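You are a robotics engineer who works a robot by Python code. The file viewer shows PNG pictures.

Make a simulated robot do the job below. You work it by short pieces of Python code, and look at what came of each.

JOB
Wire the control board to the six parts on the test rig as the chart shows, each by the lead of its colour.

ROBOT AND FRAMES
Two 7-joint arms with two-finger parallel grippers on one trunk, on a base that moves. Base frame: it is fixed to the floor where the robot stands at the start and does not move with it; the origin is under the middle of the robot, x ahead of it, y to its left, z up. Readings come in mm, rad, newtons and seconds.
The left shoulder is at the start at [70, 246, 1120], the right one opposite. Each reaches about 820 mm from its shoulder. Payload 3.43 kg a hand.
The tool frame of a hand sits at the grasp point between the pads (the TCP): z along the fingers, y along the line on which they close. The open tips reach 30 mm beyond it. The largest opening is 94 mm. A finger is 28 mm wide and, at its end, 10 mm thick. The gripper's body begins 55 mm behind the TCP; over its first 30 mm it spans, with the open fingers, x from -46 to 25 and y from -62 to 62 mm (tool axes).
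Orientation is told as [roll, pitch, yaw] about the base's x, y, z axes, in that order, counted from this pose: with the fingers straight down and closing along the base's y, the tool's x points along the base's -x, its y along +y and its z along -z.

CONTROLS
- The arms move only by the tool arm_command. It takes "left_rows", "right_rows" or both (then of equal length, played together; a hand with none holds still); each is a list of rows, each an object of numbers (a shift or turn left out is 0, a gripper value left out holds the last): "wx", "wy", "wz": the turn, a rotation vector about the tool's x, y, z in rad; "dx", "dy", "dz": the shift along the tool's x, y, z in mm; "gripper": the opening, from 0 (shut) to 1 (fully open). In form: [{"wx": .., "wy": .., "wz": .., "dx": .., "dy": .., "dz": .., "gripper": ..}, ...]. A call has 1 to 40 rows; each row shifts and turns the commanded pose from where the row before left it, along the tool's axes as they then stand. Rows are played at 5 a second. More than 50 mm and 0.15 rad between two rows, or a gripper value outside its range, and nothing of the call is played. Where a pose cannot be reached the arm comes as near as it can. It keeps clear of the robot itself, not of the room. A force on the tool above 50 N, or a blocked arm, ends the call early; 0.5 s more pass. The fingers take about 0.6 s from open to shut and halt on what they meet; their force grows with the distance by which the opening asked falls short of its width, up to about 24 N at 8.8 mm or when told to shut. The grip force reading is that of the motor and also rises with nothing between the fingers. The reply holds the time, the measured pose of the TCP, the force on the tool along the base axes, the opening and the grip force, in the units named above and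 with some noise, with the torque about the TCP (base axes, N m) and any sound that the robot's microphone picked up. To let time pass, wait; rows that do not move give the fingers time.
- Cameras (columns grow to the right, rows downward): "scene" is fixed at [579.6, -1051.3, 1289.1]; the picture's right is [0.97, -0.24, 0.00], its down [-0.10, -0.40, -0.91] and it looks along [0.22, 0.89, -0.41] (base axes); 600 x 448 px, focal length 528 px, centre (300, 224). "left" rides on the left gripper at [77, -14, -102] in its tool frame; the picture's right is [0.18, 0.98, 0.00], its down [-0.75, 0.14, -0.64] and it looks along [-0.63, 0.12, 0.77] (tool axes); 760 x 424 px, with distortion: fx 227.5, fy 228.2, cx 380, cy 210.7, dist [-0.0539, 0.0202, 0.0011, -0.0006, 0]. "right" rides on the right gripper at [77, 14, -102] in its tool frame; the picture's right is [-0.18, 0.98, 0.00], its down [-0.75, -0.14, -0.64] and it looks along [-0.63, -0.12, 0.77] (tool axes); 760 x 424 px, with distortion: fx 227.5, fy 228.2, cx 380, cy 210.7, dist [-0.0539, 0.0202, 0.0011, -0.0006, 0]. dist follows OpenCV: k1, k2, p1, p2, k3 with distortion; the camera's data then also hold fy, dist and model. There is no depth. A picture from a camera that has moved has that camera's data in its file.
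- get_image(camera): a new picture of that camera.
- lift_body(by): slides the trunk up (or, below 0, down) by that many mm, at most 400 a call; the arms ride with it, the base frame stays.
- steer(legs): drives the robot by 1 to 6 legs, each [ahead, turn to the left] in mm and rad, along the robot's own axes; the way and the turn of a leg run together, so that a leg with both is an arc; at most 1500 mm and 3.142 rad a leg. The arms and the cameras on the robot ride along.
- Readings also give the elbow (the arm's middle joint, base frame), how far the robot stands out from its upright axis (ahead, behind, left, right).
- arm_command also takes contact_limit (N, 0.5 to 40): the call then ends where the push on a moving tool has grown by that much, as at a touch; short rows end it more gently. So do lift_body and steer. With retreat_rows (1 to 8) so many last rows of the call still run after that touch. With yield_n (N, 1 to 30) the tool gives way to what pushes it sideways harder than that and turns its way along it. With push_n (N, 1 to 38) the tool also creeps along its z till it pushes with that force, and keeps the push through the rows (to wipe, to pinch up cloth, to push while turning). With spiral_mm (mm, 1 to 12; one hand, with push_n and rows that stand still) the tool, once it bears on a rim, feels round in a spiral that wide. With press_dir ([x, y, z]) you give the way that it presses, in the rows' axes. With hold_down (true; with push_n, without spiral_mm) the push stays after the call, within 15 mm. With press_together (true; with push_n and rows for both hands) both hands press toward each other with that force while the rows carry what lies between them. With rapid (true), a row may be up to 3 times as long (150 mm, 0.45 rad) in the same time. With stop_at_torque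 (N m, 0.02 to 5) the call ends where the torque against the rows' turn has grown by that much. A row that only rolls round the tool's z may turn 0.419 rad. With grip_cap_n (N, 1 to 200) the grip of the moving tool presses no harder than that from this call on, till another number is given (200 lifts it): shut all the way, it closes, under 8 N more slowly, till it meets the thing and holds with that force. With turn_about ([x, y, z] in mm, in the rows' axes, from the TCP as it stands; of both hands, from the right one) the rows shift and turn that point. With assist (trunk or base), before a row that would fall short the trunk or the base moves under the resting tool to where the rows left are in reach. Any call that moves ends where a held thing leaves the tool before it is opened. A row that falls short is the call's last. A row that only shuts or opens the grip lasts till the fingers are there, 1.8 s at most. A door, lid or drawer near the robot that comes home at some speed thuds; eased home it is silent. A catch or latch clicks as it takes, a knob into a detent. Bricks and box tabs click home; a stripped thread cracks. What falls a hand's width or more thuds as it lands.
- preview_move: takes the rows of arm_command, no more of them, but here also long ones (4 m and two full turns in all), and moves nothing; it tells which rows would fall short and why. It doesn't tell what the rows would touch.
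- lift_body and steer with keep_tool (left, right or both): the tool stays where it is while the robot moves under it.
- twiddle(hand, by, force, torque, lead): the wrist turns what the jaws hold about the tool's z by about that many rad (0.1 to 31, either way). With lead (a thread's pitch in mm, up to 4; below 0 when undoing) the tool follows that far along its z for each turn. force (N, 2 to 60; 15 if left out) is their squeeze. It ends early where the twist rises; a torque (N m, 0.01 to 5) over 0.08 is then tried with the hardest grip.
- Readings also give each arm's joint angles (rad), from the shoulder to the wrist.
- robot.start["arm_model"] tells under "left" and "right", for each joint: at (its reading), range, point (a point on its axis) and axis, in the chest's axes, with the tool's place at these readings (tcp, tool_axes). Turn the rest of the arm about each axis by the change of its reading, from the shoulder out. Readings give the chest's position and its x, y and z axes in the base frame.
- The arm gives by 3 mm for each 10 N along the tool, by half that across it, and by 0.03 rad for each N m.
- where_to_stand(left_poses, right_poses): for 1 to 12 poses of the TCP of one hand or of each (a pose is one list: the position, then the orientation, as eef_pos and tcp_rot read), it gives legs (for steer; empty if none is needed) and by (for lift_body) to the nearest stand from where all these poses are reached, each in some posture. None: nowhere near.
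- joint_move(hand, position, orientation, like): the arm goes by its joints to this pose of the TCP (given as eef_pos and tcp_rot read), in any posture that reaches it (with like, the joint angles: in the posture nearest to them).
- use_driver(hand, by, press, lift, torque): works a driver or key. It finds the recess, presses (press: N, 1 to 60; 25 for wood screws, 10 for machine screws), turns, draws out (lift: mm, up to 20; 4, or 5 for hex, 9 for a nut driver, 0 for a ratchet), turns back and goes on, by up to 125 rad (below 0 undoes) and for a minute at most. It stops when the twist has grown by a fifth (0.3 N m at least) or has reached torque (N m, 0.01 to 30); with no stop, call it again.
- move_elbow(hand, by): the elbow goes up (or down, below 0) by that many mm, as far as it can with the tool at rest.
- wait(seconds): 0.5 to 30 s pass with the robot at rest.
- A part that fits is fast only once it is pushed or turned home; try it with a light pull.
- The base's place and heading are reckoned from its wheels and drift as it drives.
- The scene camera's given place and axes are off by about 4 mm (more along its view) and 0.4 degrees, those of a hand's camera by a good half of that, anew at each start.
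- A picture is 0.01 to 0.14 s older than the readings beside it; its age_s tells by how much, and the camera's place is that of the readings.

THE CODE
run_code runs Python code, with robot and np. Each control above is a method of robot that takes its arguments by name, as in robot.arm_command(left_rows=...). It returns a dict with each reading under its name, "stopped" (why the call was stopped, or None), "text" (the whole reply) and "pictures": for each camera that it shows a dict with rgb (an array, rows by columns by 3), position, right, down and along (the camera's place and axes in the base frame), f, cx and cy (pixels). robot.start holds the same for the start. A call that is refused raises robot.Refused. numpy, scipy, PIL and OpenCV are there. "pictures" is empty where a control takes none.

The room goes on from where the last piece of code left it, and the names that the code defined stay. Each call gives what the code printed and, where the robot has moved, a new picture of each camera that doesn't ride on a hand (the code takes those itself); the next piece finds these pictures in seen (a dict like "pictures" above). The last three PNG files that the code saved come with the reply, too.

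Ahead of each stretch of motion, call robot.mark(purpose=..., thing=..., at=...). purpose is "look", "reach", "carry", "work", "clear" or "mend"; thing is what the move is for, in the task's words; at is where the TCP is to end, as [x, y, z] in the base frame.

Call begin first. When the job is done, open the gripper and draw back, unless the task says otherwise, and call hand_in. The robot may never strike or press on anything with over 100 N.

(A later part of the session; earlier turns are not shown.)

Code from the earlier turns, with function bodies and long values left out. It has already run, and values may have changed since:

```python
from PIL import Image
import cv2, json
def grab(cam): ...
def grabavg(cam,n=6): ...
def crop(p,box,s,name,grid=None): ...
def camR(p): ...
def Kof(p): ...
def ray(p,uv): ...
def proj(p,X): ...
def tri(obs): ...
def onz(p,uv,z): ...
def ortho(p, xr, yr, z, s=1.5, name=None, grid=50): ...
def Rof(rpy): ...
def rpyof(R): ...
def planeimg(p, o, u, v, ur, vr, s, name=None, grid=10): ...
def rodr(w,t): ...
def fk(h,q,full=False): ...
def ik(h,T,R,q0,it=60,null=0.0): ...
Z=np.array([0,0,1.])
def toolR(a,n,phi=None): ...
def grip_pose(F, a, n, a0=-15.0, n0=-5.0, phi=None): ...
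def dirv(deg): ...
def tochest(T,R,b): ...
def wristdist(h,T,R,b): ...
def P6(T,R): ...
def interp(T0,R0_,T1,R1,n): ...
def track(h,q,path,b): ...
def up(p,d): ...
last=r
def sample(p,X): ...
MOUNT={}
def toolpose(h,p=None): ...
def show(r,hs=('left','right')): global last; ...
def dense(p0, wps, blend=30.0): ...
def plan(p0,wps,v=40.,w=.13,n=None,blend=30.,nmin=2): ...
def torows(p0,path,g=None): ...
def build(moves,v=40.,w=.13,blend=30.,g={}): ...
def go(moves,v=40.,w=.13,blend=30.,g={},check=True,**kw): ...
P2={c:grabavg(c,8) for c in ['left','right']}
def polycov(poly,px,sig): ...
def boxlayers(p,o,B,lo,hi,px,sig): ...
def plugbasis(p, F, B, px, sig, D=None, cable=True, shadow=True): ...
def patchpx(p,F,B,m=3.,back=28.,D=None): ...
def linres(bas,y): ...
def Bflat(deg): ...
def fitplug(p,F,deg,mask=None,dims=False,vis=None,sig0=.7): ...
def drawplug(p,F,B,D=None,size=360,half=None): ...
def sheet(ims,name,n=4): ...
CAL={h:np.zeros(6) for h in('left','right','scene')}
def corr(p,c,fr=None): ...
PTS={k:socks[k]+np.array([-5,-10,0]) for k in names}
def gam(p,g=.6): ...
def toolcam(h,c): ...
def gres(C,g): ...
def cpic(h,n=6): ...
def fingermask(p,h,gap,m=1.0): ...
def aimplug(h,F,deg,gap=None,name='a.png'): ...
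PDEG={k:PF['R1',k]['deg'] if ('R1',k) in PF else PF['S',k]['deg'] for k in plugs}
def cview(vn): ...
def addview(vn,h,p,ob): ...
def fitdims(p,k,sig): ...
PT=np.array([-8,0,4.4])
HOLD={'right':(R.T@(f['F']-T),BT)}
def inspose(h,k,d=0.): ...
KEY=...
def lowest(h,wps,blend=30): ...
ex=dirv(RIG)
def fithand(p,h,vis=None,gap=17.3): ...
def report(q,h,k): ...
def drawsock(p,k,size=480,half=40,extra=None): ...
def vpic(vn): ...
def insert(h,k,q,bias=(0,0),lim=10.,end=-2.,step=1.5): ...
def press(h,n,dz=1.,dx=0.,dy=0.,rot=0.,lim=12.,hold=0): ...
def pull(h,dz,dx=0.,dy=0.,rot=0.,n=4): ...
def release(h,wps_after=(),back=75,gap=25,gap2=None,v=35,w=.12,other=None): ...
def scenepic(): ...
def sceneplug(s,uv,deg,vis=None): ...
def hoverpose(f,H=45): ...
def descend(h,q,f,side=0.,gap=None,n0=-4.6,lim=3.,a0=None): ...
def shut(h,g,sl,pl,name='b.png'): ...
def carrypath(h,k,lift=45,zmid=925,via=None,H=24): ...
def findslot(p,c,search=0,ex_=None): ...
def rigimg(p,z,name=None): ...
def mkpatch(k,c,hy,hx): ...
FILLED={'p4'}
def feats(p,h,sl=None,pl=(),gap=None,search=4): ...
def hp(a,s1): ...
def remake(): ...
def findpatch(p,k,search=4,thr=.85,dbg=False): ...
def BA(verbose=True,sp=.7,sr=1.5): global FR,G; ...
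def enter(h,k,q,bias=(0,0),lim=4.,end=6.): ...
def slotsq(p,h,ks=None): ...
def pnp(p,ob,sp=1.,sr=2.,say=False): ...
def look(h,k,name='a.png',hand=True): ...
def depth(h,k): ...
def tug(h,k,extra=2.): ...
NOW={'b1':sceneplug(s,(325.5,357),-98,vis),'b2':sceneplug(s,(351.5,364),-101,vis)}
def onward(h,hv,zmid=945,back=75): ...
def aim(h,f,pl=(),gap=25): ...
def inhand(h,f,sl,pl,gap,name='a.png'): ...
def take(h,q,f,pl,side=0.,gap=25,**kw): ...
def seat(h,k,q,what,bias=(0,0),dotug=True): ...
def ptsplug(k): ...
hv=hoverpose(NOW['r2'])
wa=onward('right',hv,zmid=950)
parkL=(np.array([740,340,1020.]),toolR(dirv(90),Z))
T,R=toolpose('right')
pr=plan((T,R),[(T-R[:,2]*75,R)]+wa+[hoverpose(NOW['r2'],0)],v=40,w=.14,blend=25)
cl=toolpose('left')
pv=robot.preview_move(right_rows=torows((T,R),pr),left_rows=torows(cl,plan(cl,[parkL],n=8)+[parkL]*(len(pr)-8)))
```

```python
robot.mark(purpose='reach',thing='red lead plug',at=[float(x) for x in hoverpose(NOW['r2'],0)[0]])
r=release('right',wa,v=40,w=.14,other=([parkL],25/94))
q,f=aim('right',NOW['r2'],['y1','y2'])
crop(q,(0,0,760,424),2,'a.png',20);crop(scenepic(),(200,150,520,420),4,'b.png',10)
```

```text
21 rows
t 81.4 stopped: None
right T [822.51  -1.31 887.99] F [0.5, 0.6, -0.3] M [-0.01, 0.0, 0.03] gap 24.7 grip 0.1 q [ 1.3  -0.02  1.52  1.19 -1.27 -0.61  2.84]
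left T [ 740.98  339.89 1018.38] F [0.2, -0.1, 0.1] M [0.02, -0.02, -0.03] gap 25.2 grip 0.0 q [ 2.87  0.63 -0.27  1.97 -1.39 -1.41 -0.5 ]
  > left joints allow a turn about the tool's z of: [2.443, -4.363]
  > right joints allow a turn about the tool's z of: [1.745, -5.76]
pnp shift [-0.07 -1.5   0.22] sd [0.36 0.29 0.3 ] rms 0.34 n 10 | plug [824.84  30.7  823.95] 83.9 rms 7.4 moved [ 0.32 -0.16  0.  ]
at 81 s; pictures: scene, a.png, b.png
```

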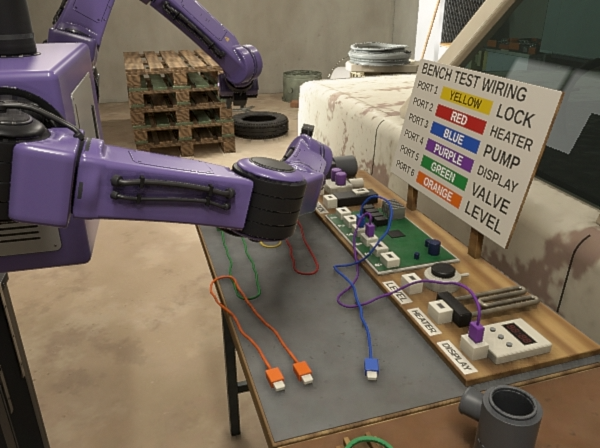

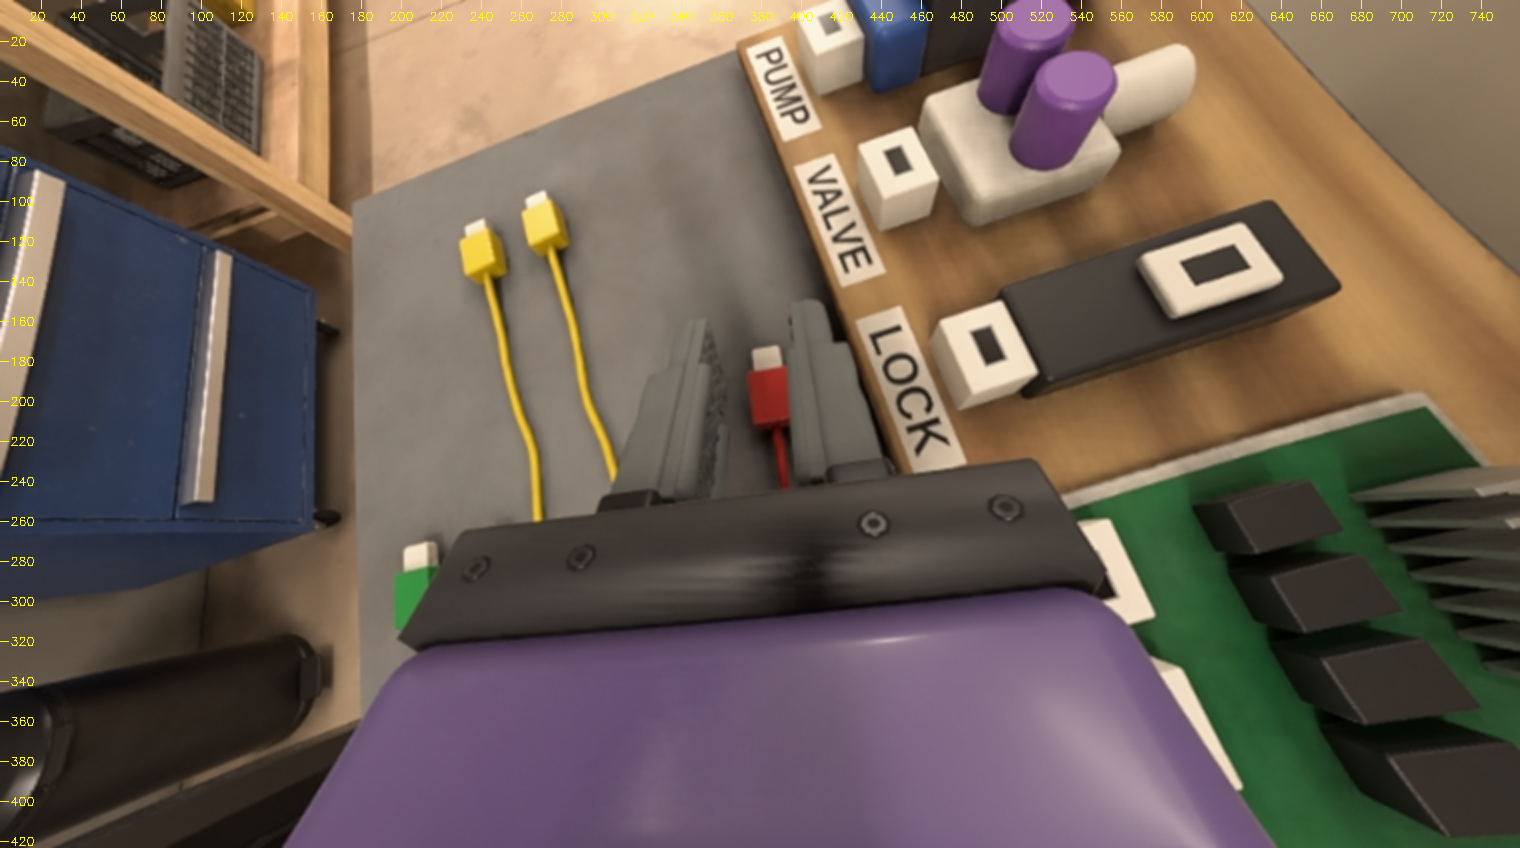

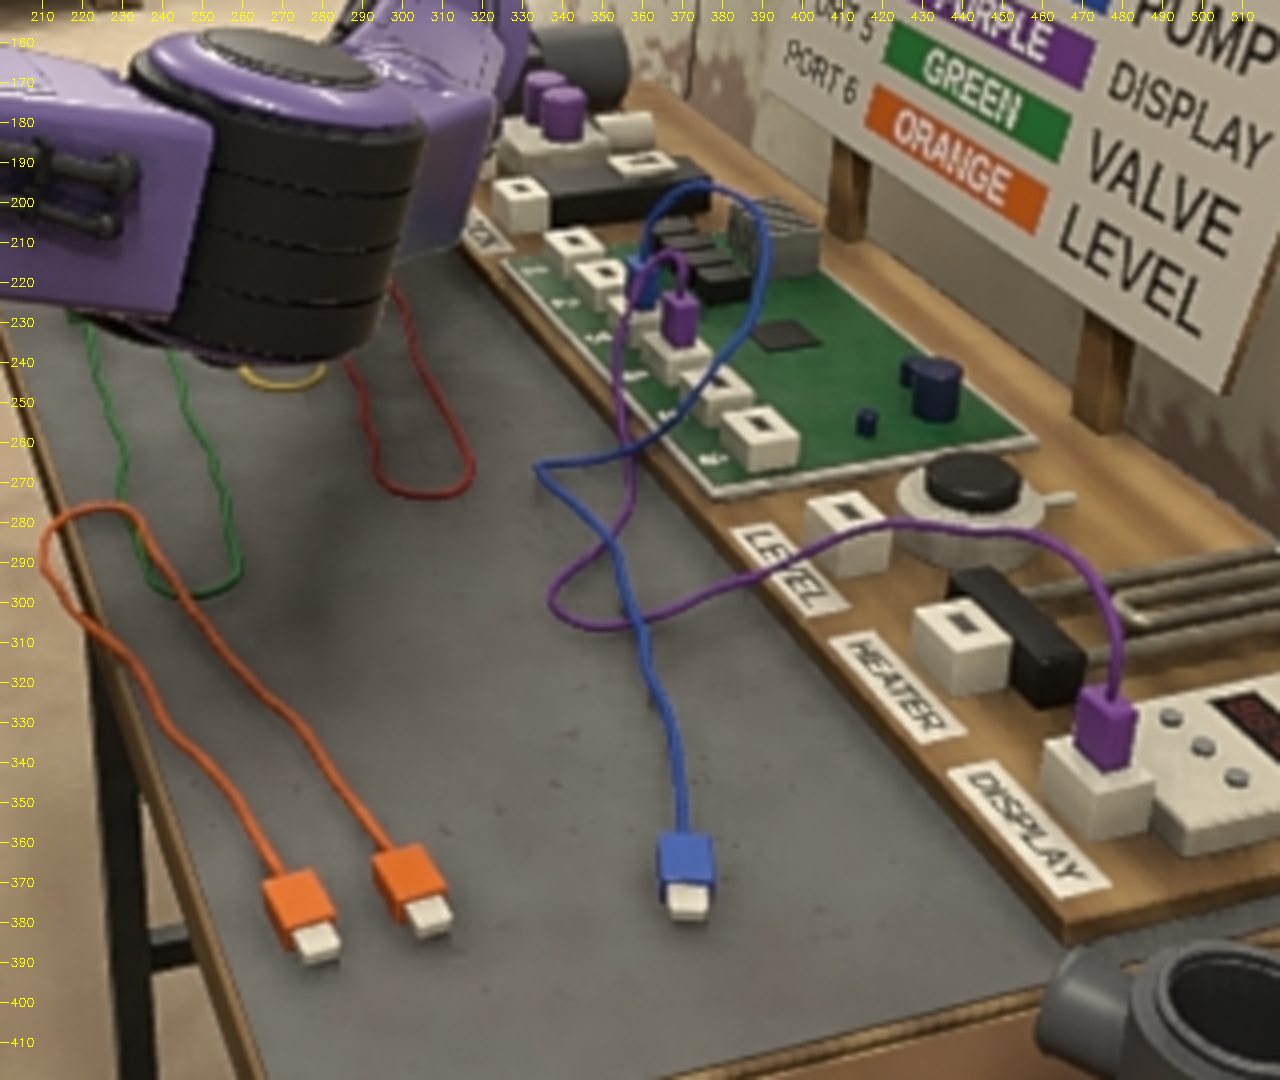

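```python
PL=['y1','y2','r1']
g2=take('right',q,f,PL)
addview('R7','right',g2['p'],g2['ob']);print([o[0] for o in g2['ob']])
wps=carrypath('right','p2',zmid=925);lowest('right',wps)
pv=go({'right':wps},v=35,w=.13,check='only')
```

```text
13 rows
t 84.3 stopped: None
right T [818.89   1.59 849.08] F [0.0, -0.2, 0.0] M [0.03, -0.01, -0.02] gap 24.7 grip 0.0 q [ 1.21 -0.04  1.52  1.13 -1.3  -0.56  2.74]
  > right joints allow a turn about the tool's z of: [1.745, -5.76]
pnp shift [ 1.04 -2.18 -0.74] sd [0.21 0.22 0.11] rms 0.49 n 10
plug [824.62  30.7  823.95] 84.4 rms 7.9 F tool [-1.92  1.2  39.84] corner [-14.98   1.31  -4.27] twist [2.4  1.05 7.69]
t 85.2 stopped: None
right T [820.15   0.81 847.66] F [-0.5, 0.0, 0.2] M [-0.03, 0.01, 0.01] gap 17.0 grip 24.3 q [ 1.21 -0.04  1.52  1.13 -1.29 -0.57  2.74]
  > right joints allow a turn about the tool's z of: [1.745, -5.76]
pnp shift [ 0.33 -1.92  0.47] sd [0.21 0.22 0.11] rms 0.46 n 10
plug [823.78  30.24 823.95] 83.7 rms 10.4 F tool [-1.75 -0.14 39.72] corner [-14.97  -0.24  -4.49] twist [ 2.22  2.13 -5.91]
['valve', 'p1', 'pumpR', 'valveL', 'valveR', 'lockL', 'lockR', 'y1', 'y2', 'r1']
[820.   1. 854.] low 12 [824.  43. 823.] xmax 871.0
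[820.   1. 871.] low 12 [824.  42. 839.] xmax 873.0
[821.  -1. 890.] low 12 [824.  37. 856.] xmax 879.0
[825.  -7. 897.] low 12 [827.  29. 860.] xmax 886.0
[829. -14. 901.] low 12 [831.  20. 861.] xmax 893.0
[832. -21. 904.] low 12 [835.  10. 863.] xmax 899.0
[836. -27. 908.] low 12 [840.   1. 864.] xmax 903.0
[840. -34. 912.] low 12 [845.  -9. 866.] xmax 907.0
[844. -41. 915.] low 12 [850. -19. 869.] xmax 909.0
[848. -48. 919.] low 12 [856. -28. 871.] xmax 910.0
[852. -54. 923.] low 12 [861. -38. 874.] xmax 910.0
[856. -61. 925.] low 12 [868. -48. 876.] xmax 909.0
[860. -69. 926.] low 12 [874. -57. 877.] xmax 907.0
[864. -76. 926.] low 12 [881. -67. 878.] xmax 905.0
[868. -83. 926.] low 12 [888. -76. 879.] xmax 902.0
[872. -90. 927.] low 12 [895. -85. 880.] xmax 901.0
[877. -98. 927.] low 12 [902. -94. 882.] xmax 905.0
[ 881. -105.  927.] low 12 [ 909. -103.  883.] xmax 909.0
[ 886. -114.  916.] low 12 [ 916. -112.  873.] xmax 916.0
[ 888. -118.  908.] low 12 [ 918. -116.  865.] xmax 918.0
preview: every row is in reach
at 85 s; pictures: scene, a.png, b.png
```

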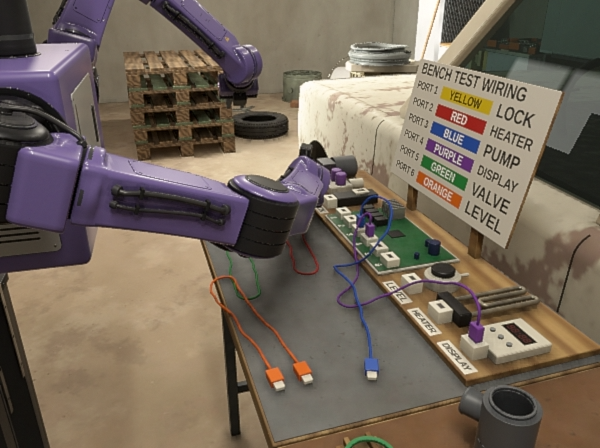

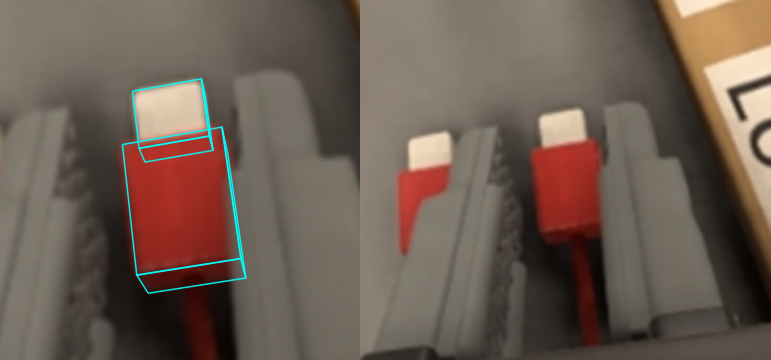

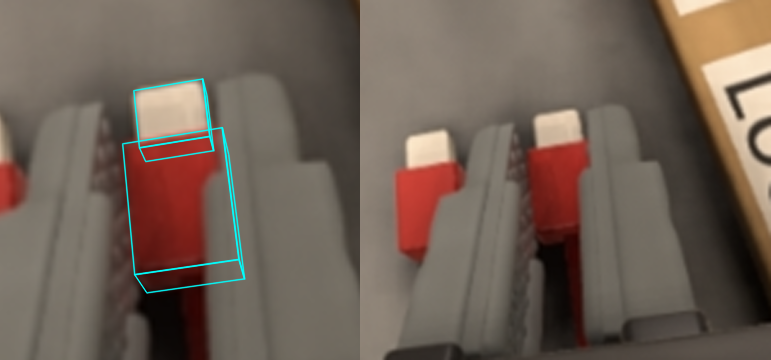

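```python
robot.mark(purpose='carry',thing='red plug to port 2',at=[float(x) for x in inspose('right','p2')[0]])
r=go({'right':wps},v=35,w=.13,check=False)
q=look('right','p2');crop(q,(100,0,660,300),2,'b.png',20)
```

```text
20 rows
t 89.7 stopped: None
right T [ 886.7  -117.02  909.91] F [0.3, 0.2, 0.1] M [-0.06, -0.02, 0.0] gap 17.0 grip 23.9 q [ 1.71 -0.12  1.24  1.28 -1.58 -1.39  1.89]
  > right joints allow a turn about the tool's z of: [1.047, -4.887]
right off target [-1.32  0.58  2.08] [-2.43 -2.21 -4.79] mrad
pnp shift [-0.4  -1.33 -1.4 ] sd [0.13 0.3  0.12] rms 0.35 n 15 ['valve', 'lock', 'p1', 'p2', 'p5', 'level', 'lockL', 'lockR', 'np1', 'np2', 'np3', 'np4', 'np5', 'np6', 'levelL']
tip from slot: x -1.74 y -0.57 z 12.56 tilt mrad [-2.18 -1.07 -2.99]
in hand: slip along 0.36, sideways 0.22, turn 0.4 deg, rms 16.4
at 90 s; pictures: scene, a.png, b.png
```

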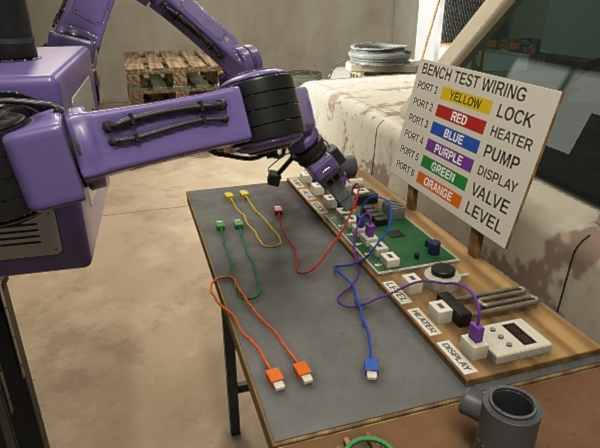

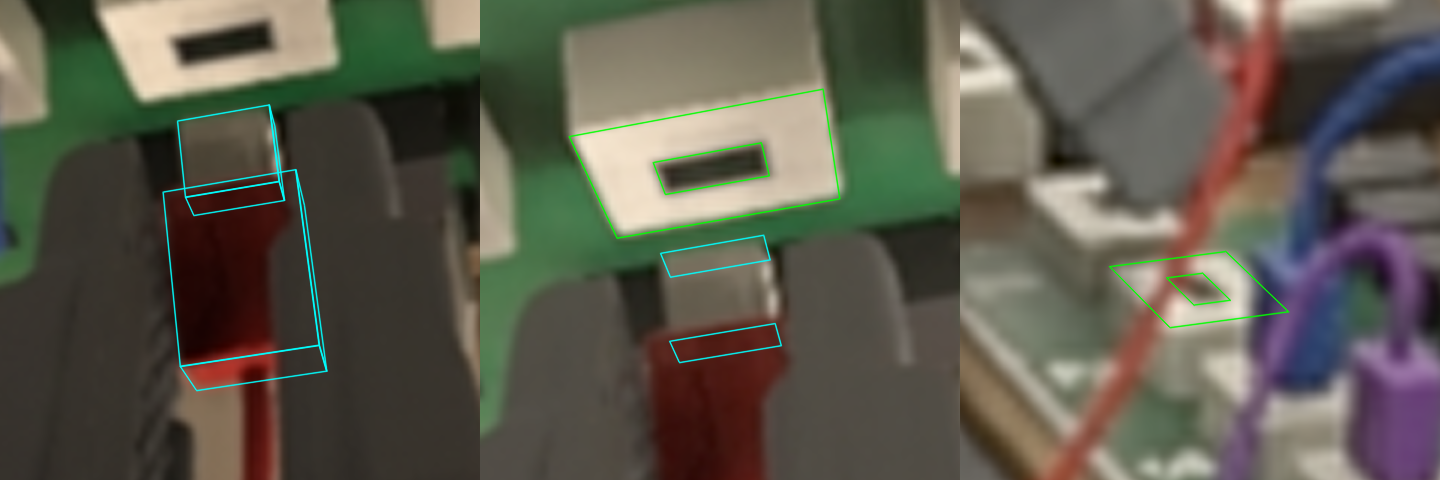

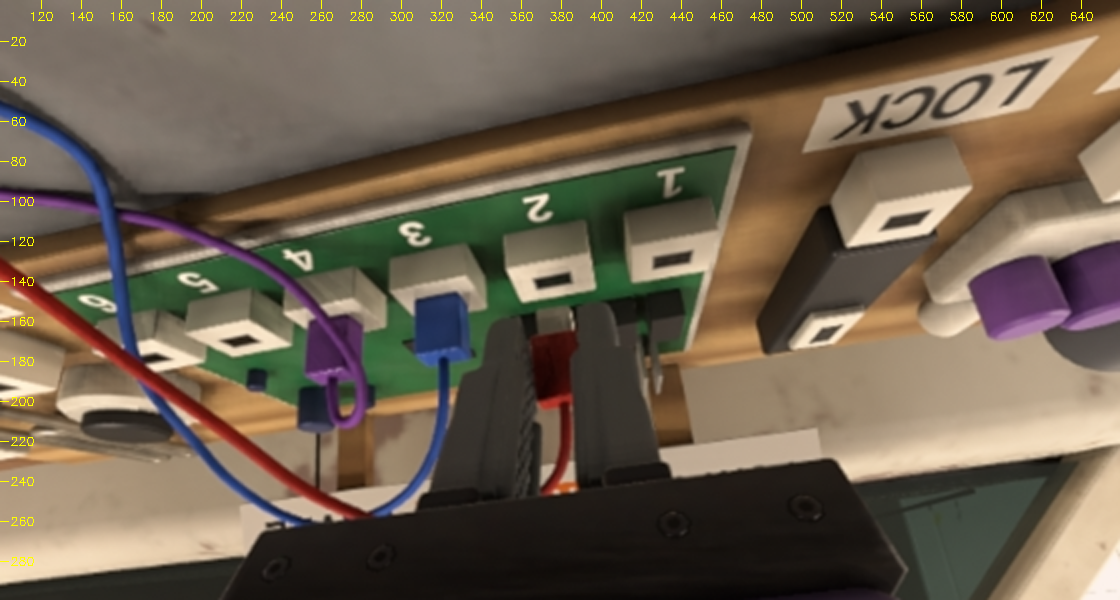

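```python
def seat(h,k,q,what,bias=(0,0),dotug=True):
    robot.mark(purpose='work',thing=what,at=[float(x) for x in inspose(h,k)[0]])
    r=enter(h,k,q,bias,lim=6.,end=9.);d=depth(h,k)
    if d>10.6: print('NOT ENTERED');return False
    start=d if r['stopped'] else 9.
    r=press(h,9,(start+9.)/9,dx=.3,rot=.024,lim=22);FILLED.add(k);d=depth(h,k)
    if 'snap' not in r['text'] or d>.9: print('NOT HOME');return False
    if dotug:
        Fz=last[h+'_wrist_force'][2];r=pull(h,(Fz+2.2)*.55,dx=-.3,rot=-.024,n=3);d2=depth(h,k)
        return d2-d<.45
    return True
ok=seat('right','p2',q,'red plug into port 2');print(ok)
q=look('right','p2');s=scenepic();crop(s,(200,150,520,420),4,'c.png',10)
vis=[];NOW['r1']=sceneplug(s,(277.3,208.5),85,vis)
```

```text
9 rows
t 91.8 stopped: None
right T [ 888.29 -118.08  894.77] F [-0.5, -0.7, -0.1] M [0.05, 0.0, 0.03] gap 17.0 grip 23.7 q [ 1.69 -0.12  1.24  1.26 -1.6  -1.37  1.89]
  > right joints allow a turn about the tool's z of: [1.047, -4.887]
tip from slot: x 0.14 y -0.53 z -1.57 tilt mrad [-1.1  -1.42 -3.49]
t 94.0 stopped: None
right T [ 889.09 -117.61  885.79] F [-1.2, 1.2, 17.1] M [0.03, -0.41, 0.0] gap 17.0 grip 24.1 q [ 1.67 -0.13  1.22  1.24 -1.61 -1.34  1.87]
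  > right joints allow a turn about the tool's z of: [1.047, -4.712]
  > heard: snap
tip from slot: x 0.09 y 0.08 z -11.87 tilt mrad [4.87 2.85 3.28]
t 95.1 stopped: None
right T [ 890.07 -117.81  886.26] F [0.2, 1.5, -2.4] M [0.04, 0.01, 0.03] gap 17.0 grip 24.0 q [ 1.68 -0.12  1.21  1.25 -1.6  -1.34  1.88]
  > right joints allow a turn about the tool's z of: [1.047, -4.887]
tip from slot: x 0.06 y 0.05 z -11.85 tilt mrad [3.33 6.59 6.08]
True
pnp shift [-1.64 -0.07 -1.96] sd [0.15 0.29 0.11] rms 0.25 n 12 ['lock', 'p1', 'p5', 'level', 'lockL', 'lockR', 'np1', 'np2', 'np3', 'np4', 'np5', 'levelL']
tip from slot: x 0.06 y 0.05 z -11.85 tilt mrad [3.33 6.6  6.07]
in hand: slip along 0.37, sideways -0.02, turn -0.0 deg, rms 7.2
[786.61  34.09 823.97] 84.4 rms 5.8
at 95 s; pictures: scene, a.png, c.png
```

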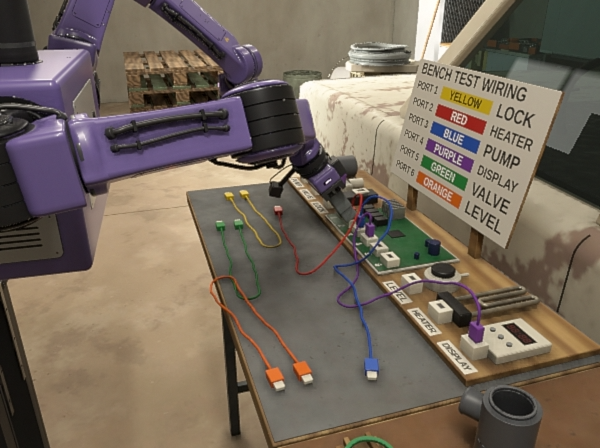

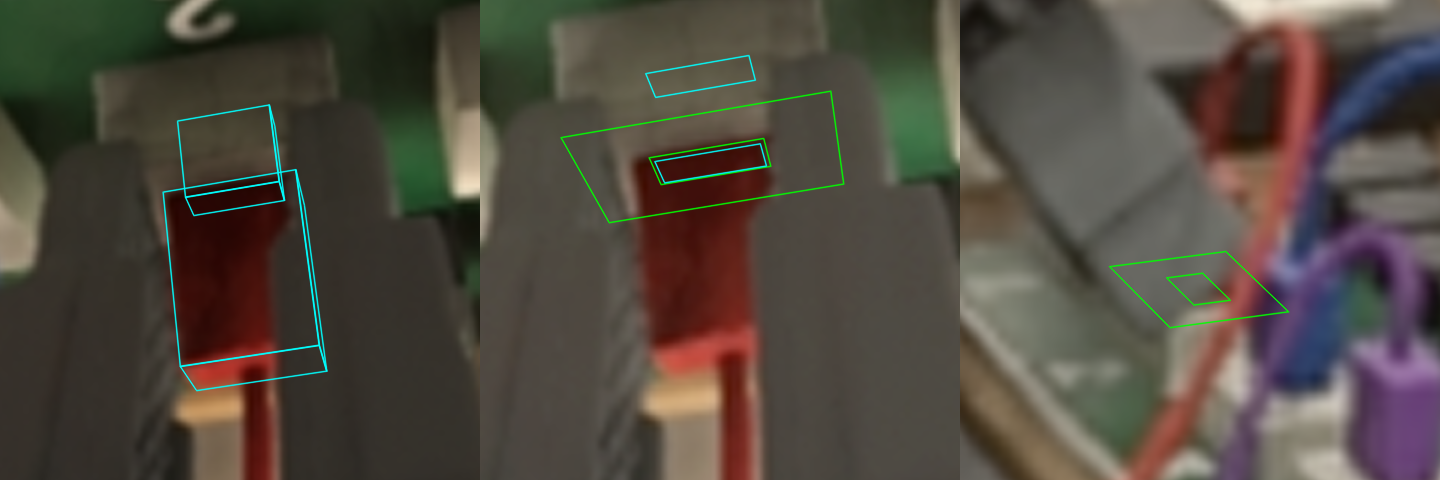

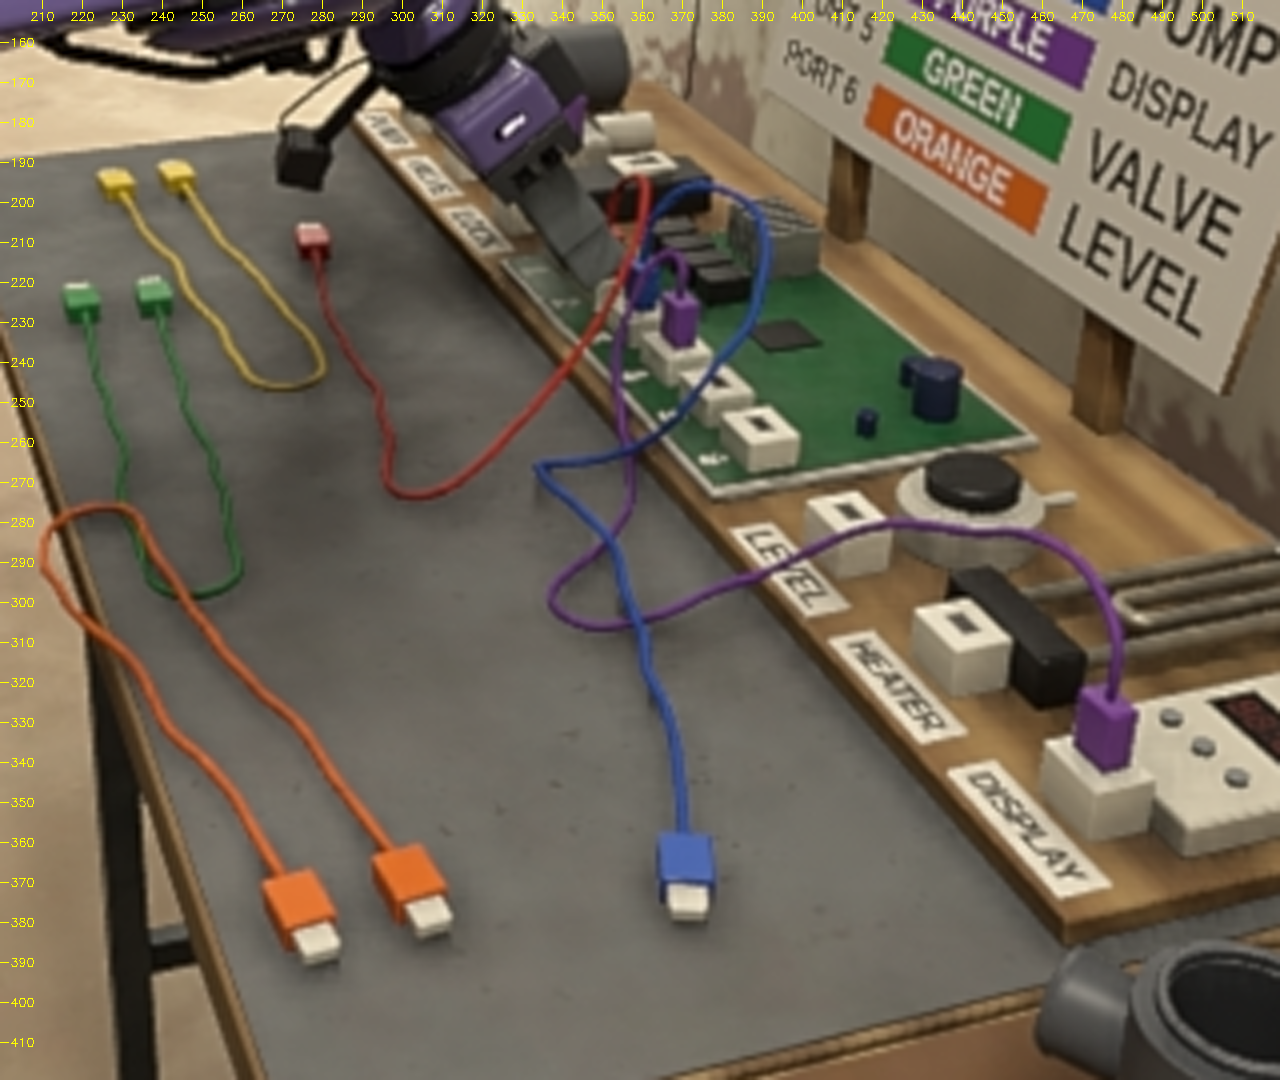

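```python
def epi(s,uvs,p,zr=(820,960),box=None,sc=4,name='a.png'):
    x0,y0,x1,y1=box or (0,0,760,424);im=crop(p,(x0,y0,x1,y1),sc,'t.png',20)
    for n,uv in enumerate(uvs):
        zs=np.arange(zr[0],zr[1]+1,10);W=np.array([onz(s,uv,z) for z in zs]);ok=((W-p['position'])@camR(p))[:,2]>20
        U=(proj(p,W)-[x0-.5,y0-.5])*sc
        for z,u,o in zip(zs,U,ok):
            if o and abs(u).max()<5000:
                cv2.circle(im,tuple(int(v) for v in u),2,(0,255,255),-1)
                if z%20==0: cv2.putText(im,'%d:%d'%(n,z),(int(u[0])+3,int(u[1])),0,.35,(0,255,255),1)
    Image.fromarray(im).save(name)
uvs=[(400,284.5),(420,280),(440,281),(460,284.5),(473,296)]
epi(s,uvs,q,box=(0,100,200,330),sc=5)
for n,uv in enumerate(uvs): print(n,[onz(s,uv,z).round() for z in (870,890,910,930)])
```

```text
0 [array([ 888., -416.,  870.]), array([ 873., -446.,  890.]), array([ 858., -477.,  910.]), array([ 843., -508.,  930.])]
1 [array([ 924., -411.,  870.]), array([ 907., -442.,  890.]), array([ 890., -472.,  910.]), array([ 873., -503.,  930.])]
2 [array([ 953., -421.,  870.]), array([ 935., -451.,  890.]), array([ 916., -482.,  910.]), array([ 898., -512.,  930.])]
3 [array([ 978., -438.,  870.]), array([ 958., -467.,  890.]), array([ 939., -497.,  910.]), array([ 919., -527.,  930.])]
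4 [array([ 980., -472.,  870.]), array([ 960., -500.,  890.]), array([ 941., -528.,  910.]), array([ 921., -556.,  930.])]
at 95 s; pictures: t.png, a.png
```

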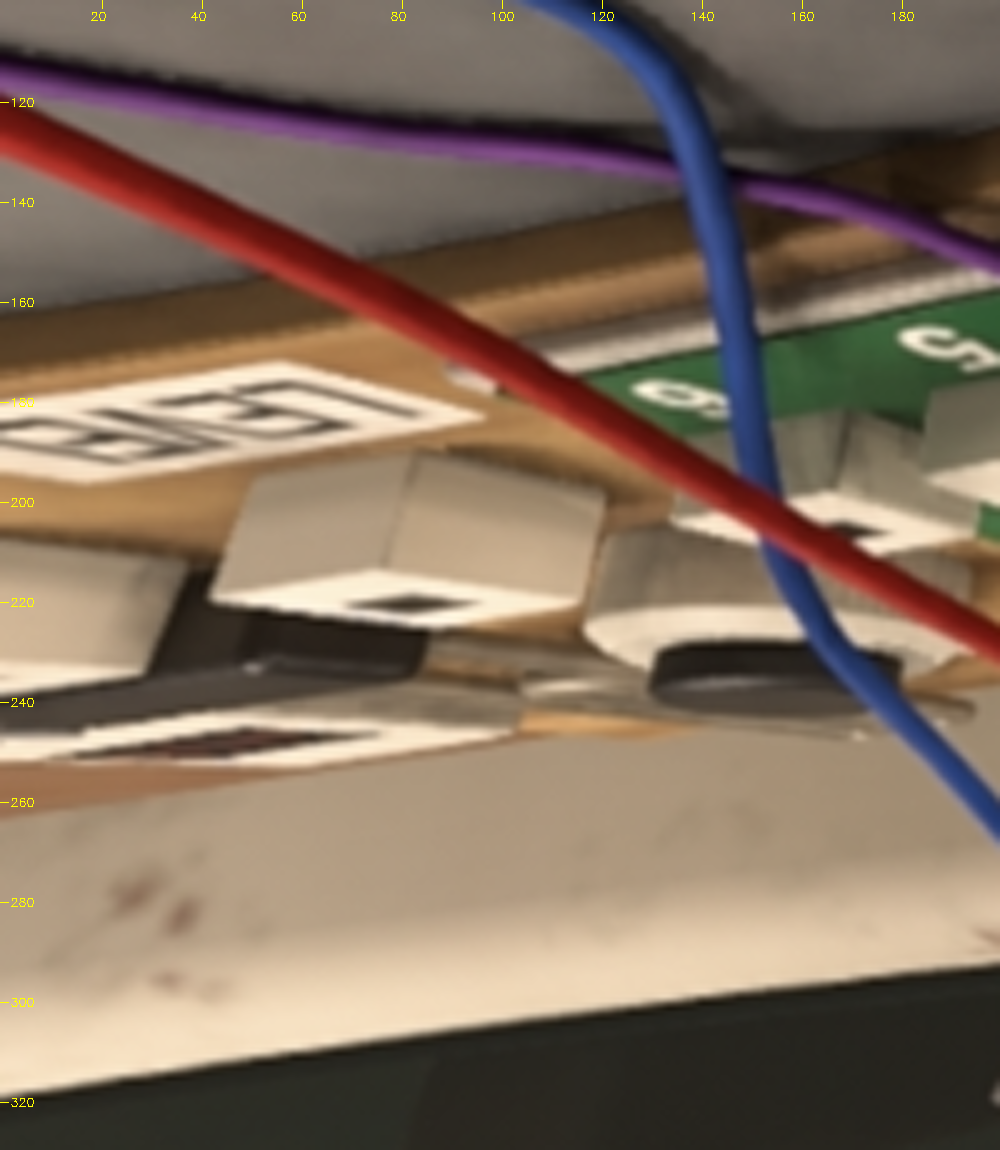

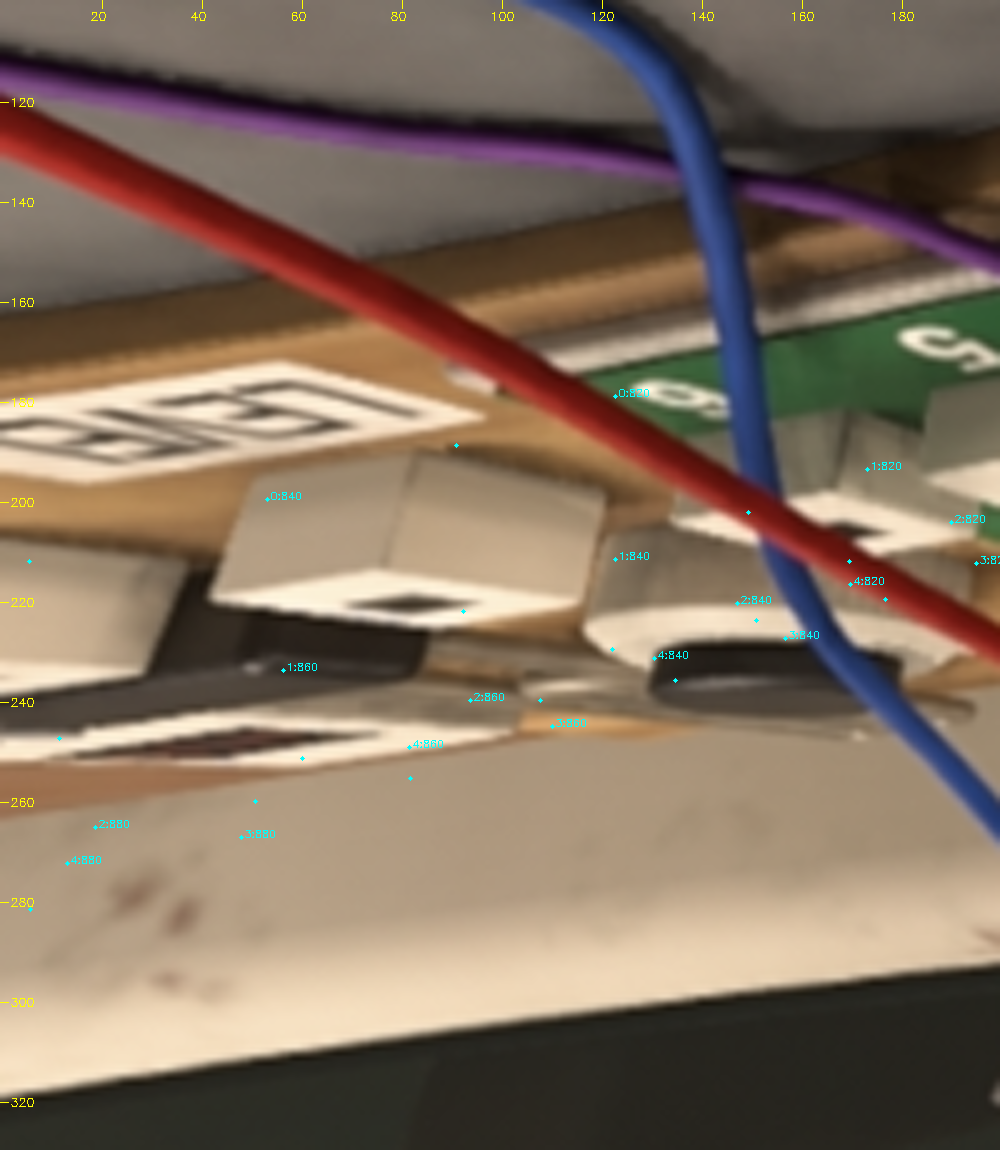

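```python
def camat(h,T,R):
    p=dict(P2[h]);Rc=R@MOUNT[h][1];p.update(position=T+R@MOUNT[h][0],right=Rc[:,0],down=Rc[:,1],along=Rc[:,2]);return corr(p,CAL[h])
pb=camat('right',np.array([745.36,-485.59,894.54]),hoverpose(NOW['b1'])[1])
curve=np.array([(135,203),(100,203),(70,220),(57,250),(65,280),(90,305),(110,335),(135,362),(170,378)],float)
cd=np.vstack([np.linspace(a,b,20) for a,b in zip(curve[:-1],curve[1:])])
for uv in [(400,284.5),(420,280),(440,281),(460,284.5),(473,296),(478,312)]:
    zs=np.arange(850,960,1.);W=np.array([onz(s,uv,z) for z in zs]);U=proj(pb,W);D=np.linalg.norm(U[:,None]-cd[None],axis=2).min(1);i=D.argmin();print(uv,W[i].round(),D[i].round(1))
print(PTS['heater'],PTS['level'])
```

```text
(400, 284.5) [ 889. -413.  868.] 29.1
(420, 280) [ 915. -426.  880.] 0.2
(440, 281) [ 927. -463.  898.] 0.8
(460, 284.5) [ 940. -496.  909.] 3.2
(473, 296) [ 944. -523.  906.] 0.3
(478, 312) [ 943. -542.  893.] 0.6
[ 935.38 -459.13  852.25] [ 929.57 -372.28  852.24]
at 95 s; pictures: none, as the robot has not moved
```

```python
hv=hoverpose(NOW['r1']);wa=onward('right',hv,zmid=950)
robot.mark(purpose='reach',thing='second red plug',at=[float(x) for x in hoverpose(NOW['r1'],0)[0]])
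r=release('right',wa,v=40,w=.14)
PL=['y1','y2']
q,f=aim('right',NOW['r1'],PL)
crop(q,(0,0,760,424),2,'c.png',20)
if f['rms']<12 and np.linalg.norm(f['F']-NOW['r1']['F'])<3: g2=take('right',q,f,PL)
```

```text
21 rows
t 100.1 stopped: None
right T [782.98   1.87 893.54] F [-1.3, 0.0, -0.2] M [0.02, 0.03, -0.01] gap 25.2 grip 0.1 q [ 1.55 -0.02  1.26  1.38 -1.25 -0.36  3.01]
  > right joints allow a turn about the tool's z of: [1.92, -6.109]
pnp shift [ 0.31 -0.44 -0.47] sd [0.35 0.3  0.17] rms 0.33 n 11 | plug [786.92  34.69 823.97] 83.8 rms 6.7 moved [0.31 0.6  0.  ]
14 rows
t 103.1 stopped: None
right T [781.93   3.93 846.84] F [-0.5, 0.1, 1.2] M [0.05, -0.02, 0.02] gap 24.4 grip 0.0 q [ 1.56 -0.09  1.09  1.3  -0.92 -0.19  2.67]
  > right joints allow a turn about the tool's z of: [2.094, -5.934]
pnp shift [ 1.54 -1.54  0.75] sd [0.26 0.24 0.15] rms 0.44 n 9
plug [786.88  34.54 823.97] 84.5 rms 8.7 F tool [-0.91 -0.15 40.01] corner [-15.69   0.06  -5.03] twist [-2.57  2.8  12.37]
t 103.7 stopped: None
right T [784.27   3.44 847.43] F [-0.6, -0.2, 2.7] M [0.0, -0.01, -0.01] gap 16.8 grip 24.3 q [ 1.55 -0.09  1.1   1.3  -0.92 -0.19  2.66]
  > right joints allow a turn about the tool's z of: [2.094, -5.934]
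pnp shift [ 0.11 -1.58  0.11] sd [0.2  0.23 0.12] rms 0.41 n 10
plug [787.72  34.33 823.97] 83.4 rms 10.8 F tool [-0.92 -0.24 40.12] corner [-15.76  -0.34  -4.98] twist [-2.07  4.57 -6.76]
at 104 s; pictures: scene, c.png, a.png, b.png
```

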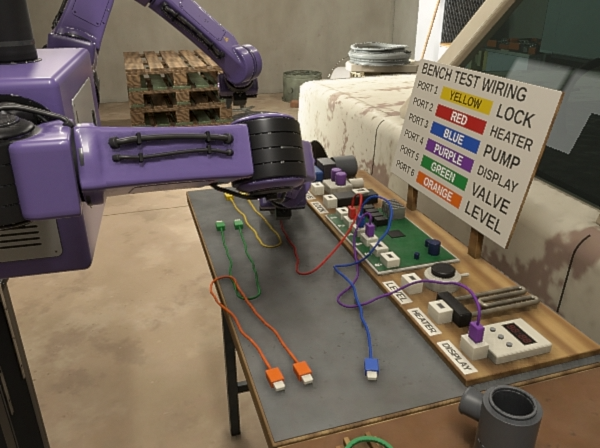

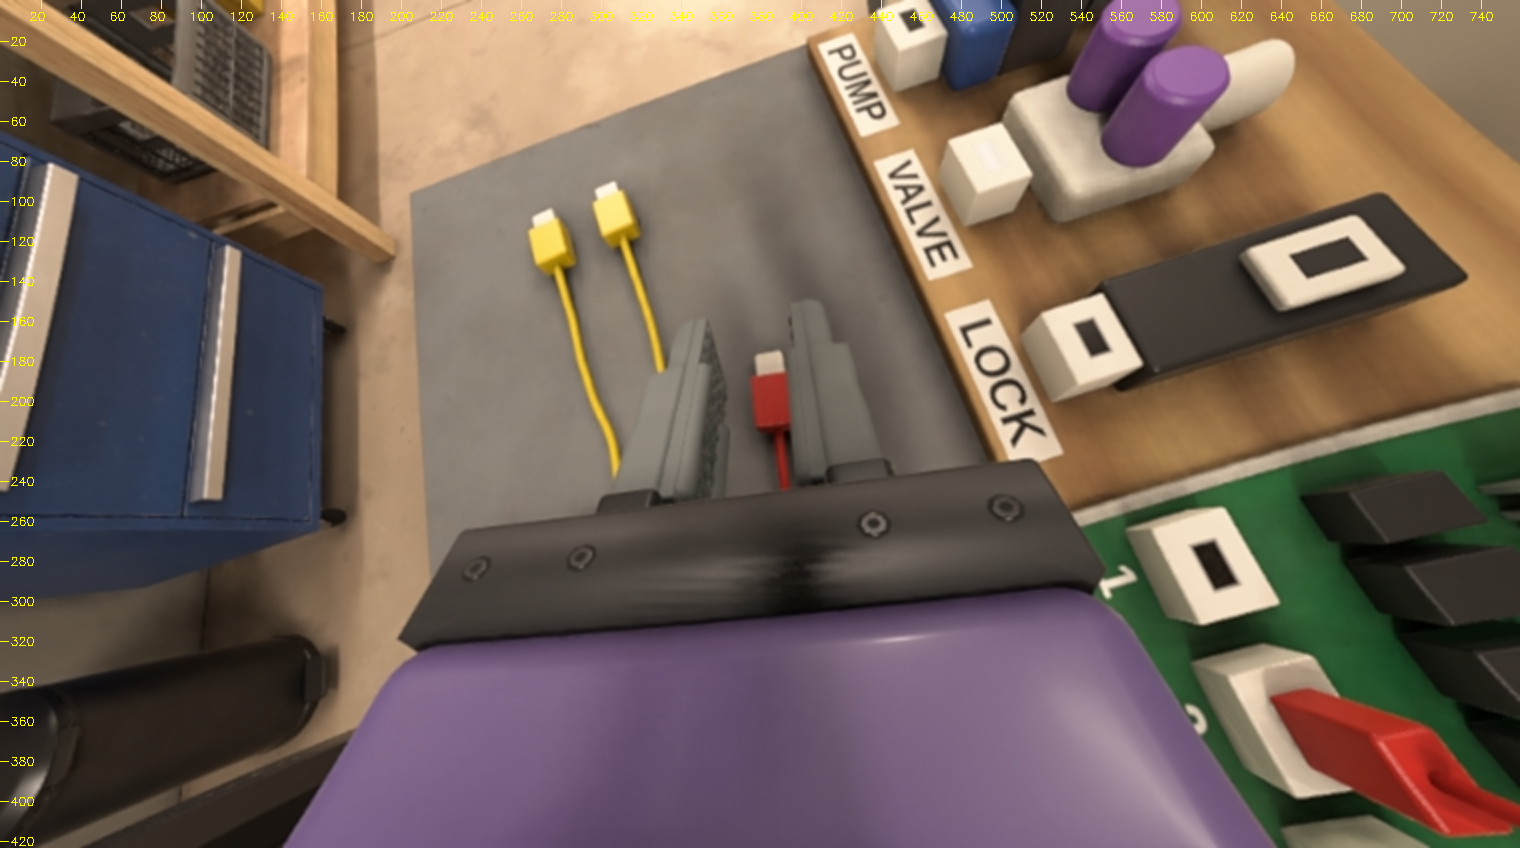

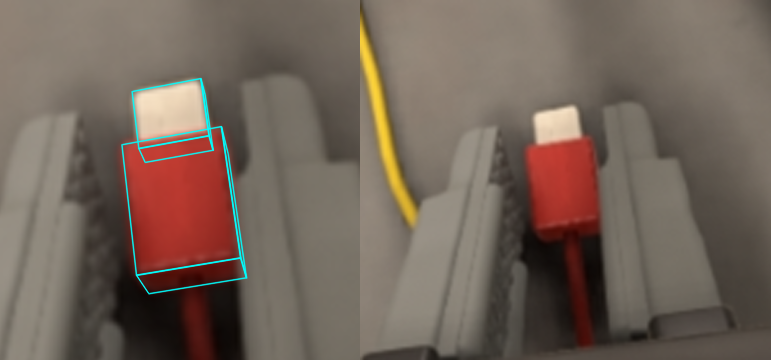

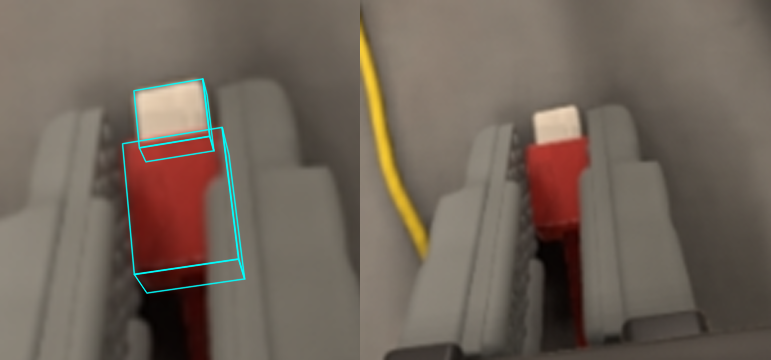

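```python
cur=toolpose('right');tg=inspose('right','heater',24);RI=lambda s_:interp(*cur,*tg,100)[int(s_*100)-1][1]
wps=[(cur[0]+Z*45,RI(.1)),(np.array([740,-130,935.]),RI(.7)),(np.array([715,-300,940.]),RI(1)),(np.array([790,-450,955.]),RI(1)),(tg[0]+ex*22+Z*52,tg[1]),(tg[0]+ex*28+Z*8,tg[1]),tg]
pl_=plan(cur,wps,v=40,w=.14,blend=20);print(len(pl_))
for T_,R_ in pl_[-14:]: print((T_+R_@HOLD['right'][0]).round(),(T_+R_@np.array([14,0,30])).round())
pv=go({'right':wps},v=40,w=.14,blend=20,check='only')
```

```text
28
[ 745. -213.  902.] [ 728. -211.  905.]
[ 742. -249.  904.] [ 725. -248.  906.]
[ 740. -285.  907.] [ 722. -285.  907.]
[ 750. -322.  910.] [ 732. -323.  910.]
[ 767. -356.  913.] [ 749. -357.  913.]
[ 784. -390.  917.] [ 766. -391.  917.]
[ 802. -425.  920.] [ 784. -426.  920.]
[ 829. -449.  923.] [ 811. -450.  923.]
[ 867. -452.  925.] [ 849. -453.  924.]
[ 906. -454.  926.] [ 888. -456.  926.]
[ 944. -457.  927.] [ 926. -458.  927.]
[ 961. -457.  896.] [ 943. -459.  896.]
[ 944. -459.  879.] [ 926. -460.  878.]
[ 935. -459.  876.] [ 917. -460.  876.]
preview: every row is in reach
at 104 s; pictures: scene
```

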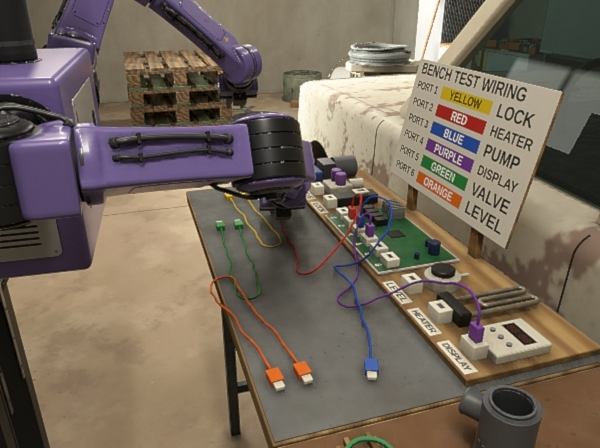

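```python
wps[-3]=(tg[0]+ex*30+Z*54,tg[1]);wps[-2]=(tg[0]+ex*31+Z*6,tg[1])
robot.mark(purpose='carry',thing='second red plug to HEATER',at=[float(x) for x in inspose('right','heater')[0]])
r=go({'right':wps},v=31,w=.14,blend=16,check=False)
q=look('right','heater');crop(q,(100,0,760,300),2,'b.png',20);crop(scenepic(),(200,150,520,420),4,'c.png',10)
```

```text
32 rows
t 110.7 stopped: None
right T [ 908.83 -460.    911.3 ] F [-0.1, 0.0, 0.9] M [-0.01, 0.01, 0.0] gap 16.8 grip 24.0 q [ 2.35  0.51  0.42  1.91 -1.7  -0.57  1.56]
  > right joints allow a turn about the tool's z of: [1.396, -5.76]
right off target [-2.99  0.72  2.61] [-5.19  2.13 -5.35] mrad
pnp shift [-0.91 -0.54 -1.1 ] sd [0.33 0.33 0.21] rms 0.29 n 5 ['p6', 'heaterL', 'heaterR', 'displayL', 'displayR']
tip from slot: x -4.05 y 0.19 z 13.33 tilt mrad [-4.15  2.94 -5.3 ]
in hand: slip along 0.62, sideways 0.66, turn 1.6 deg, rms 17.6
at 111 s; pictures: scene, a.png, b.png, c.png
```

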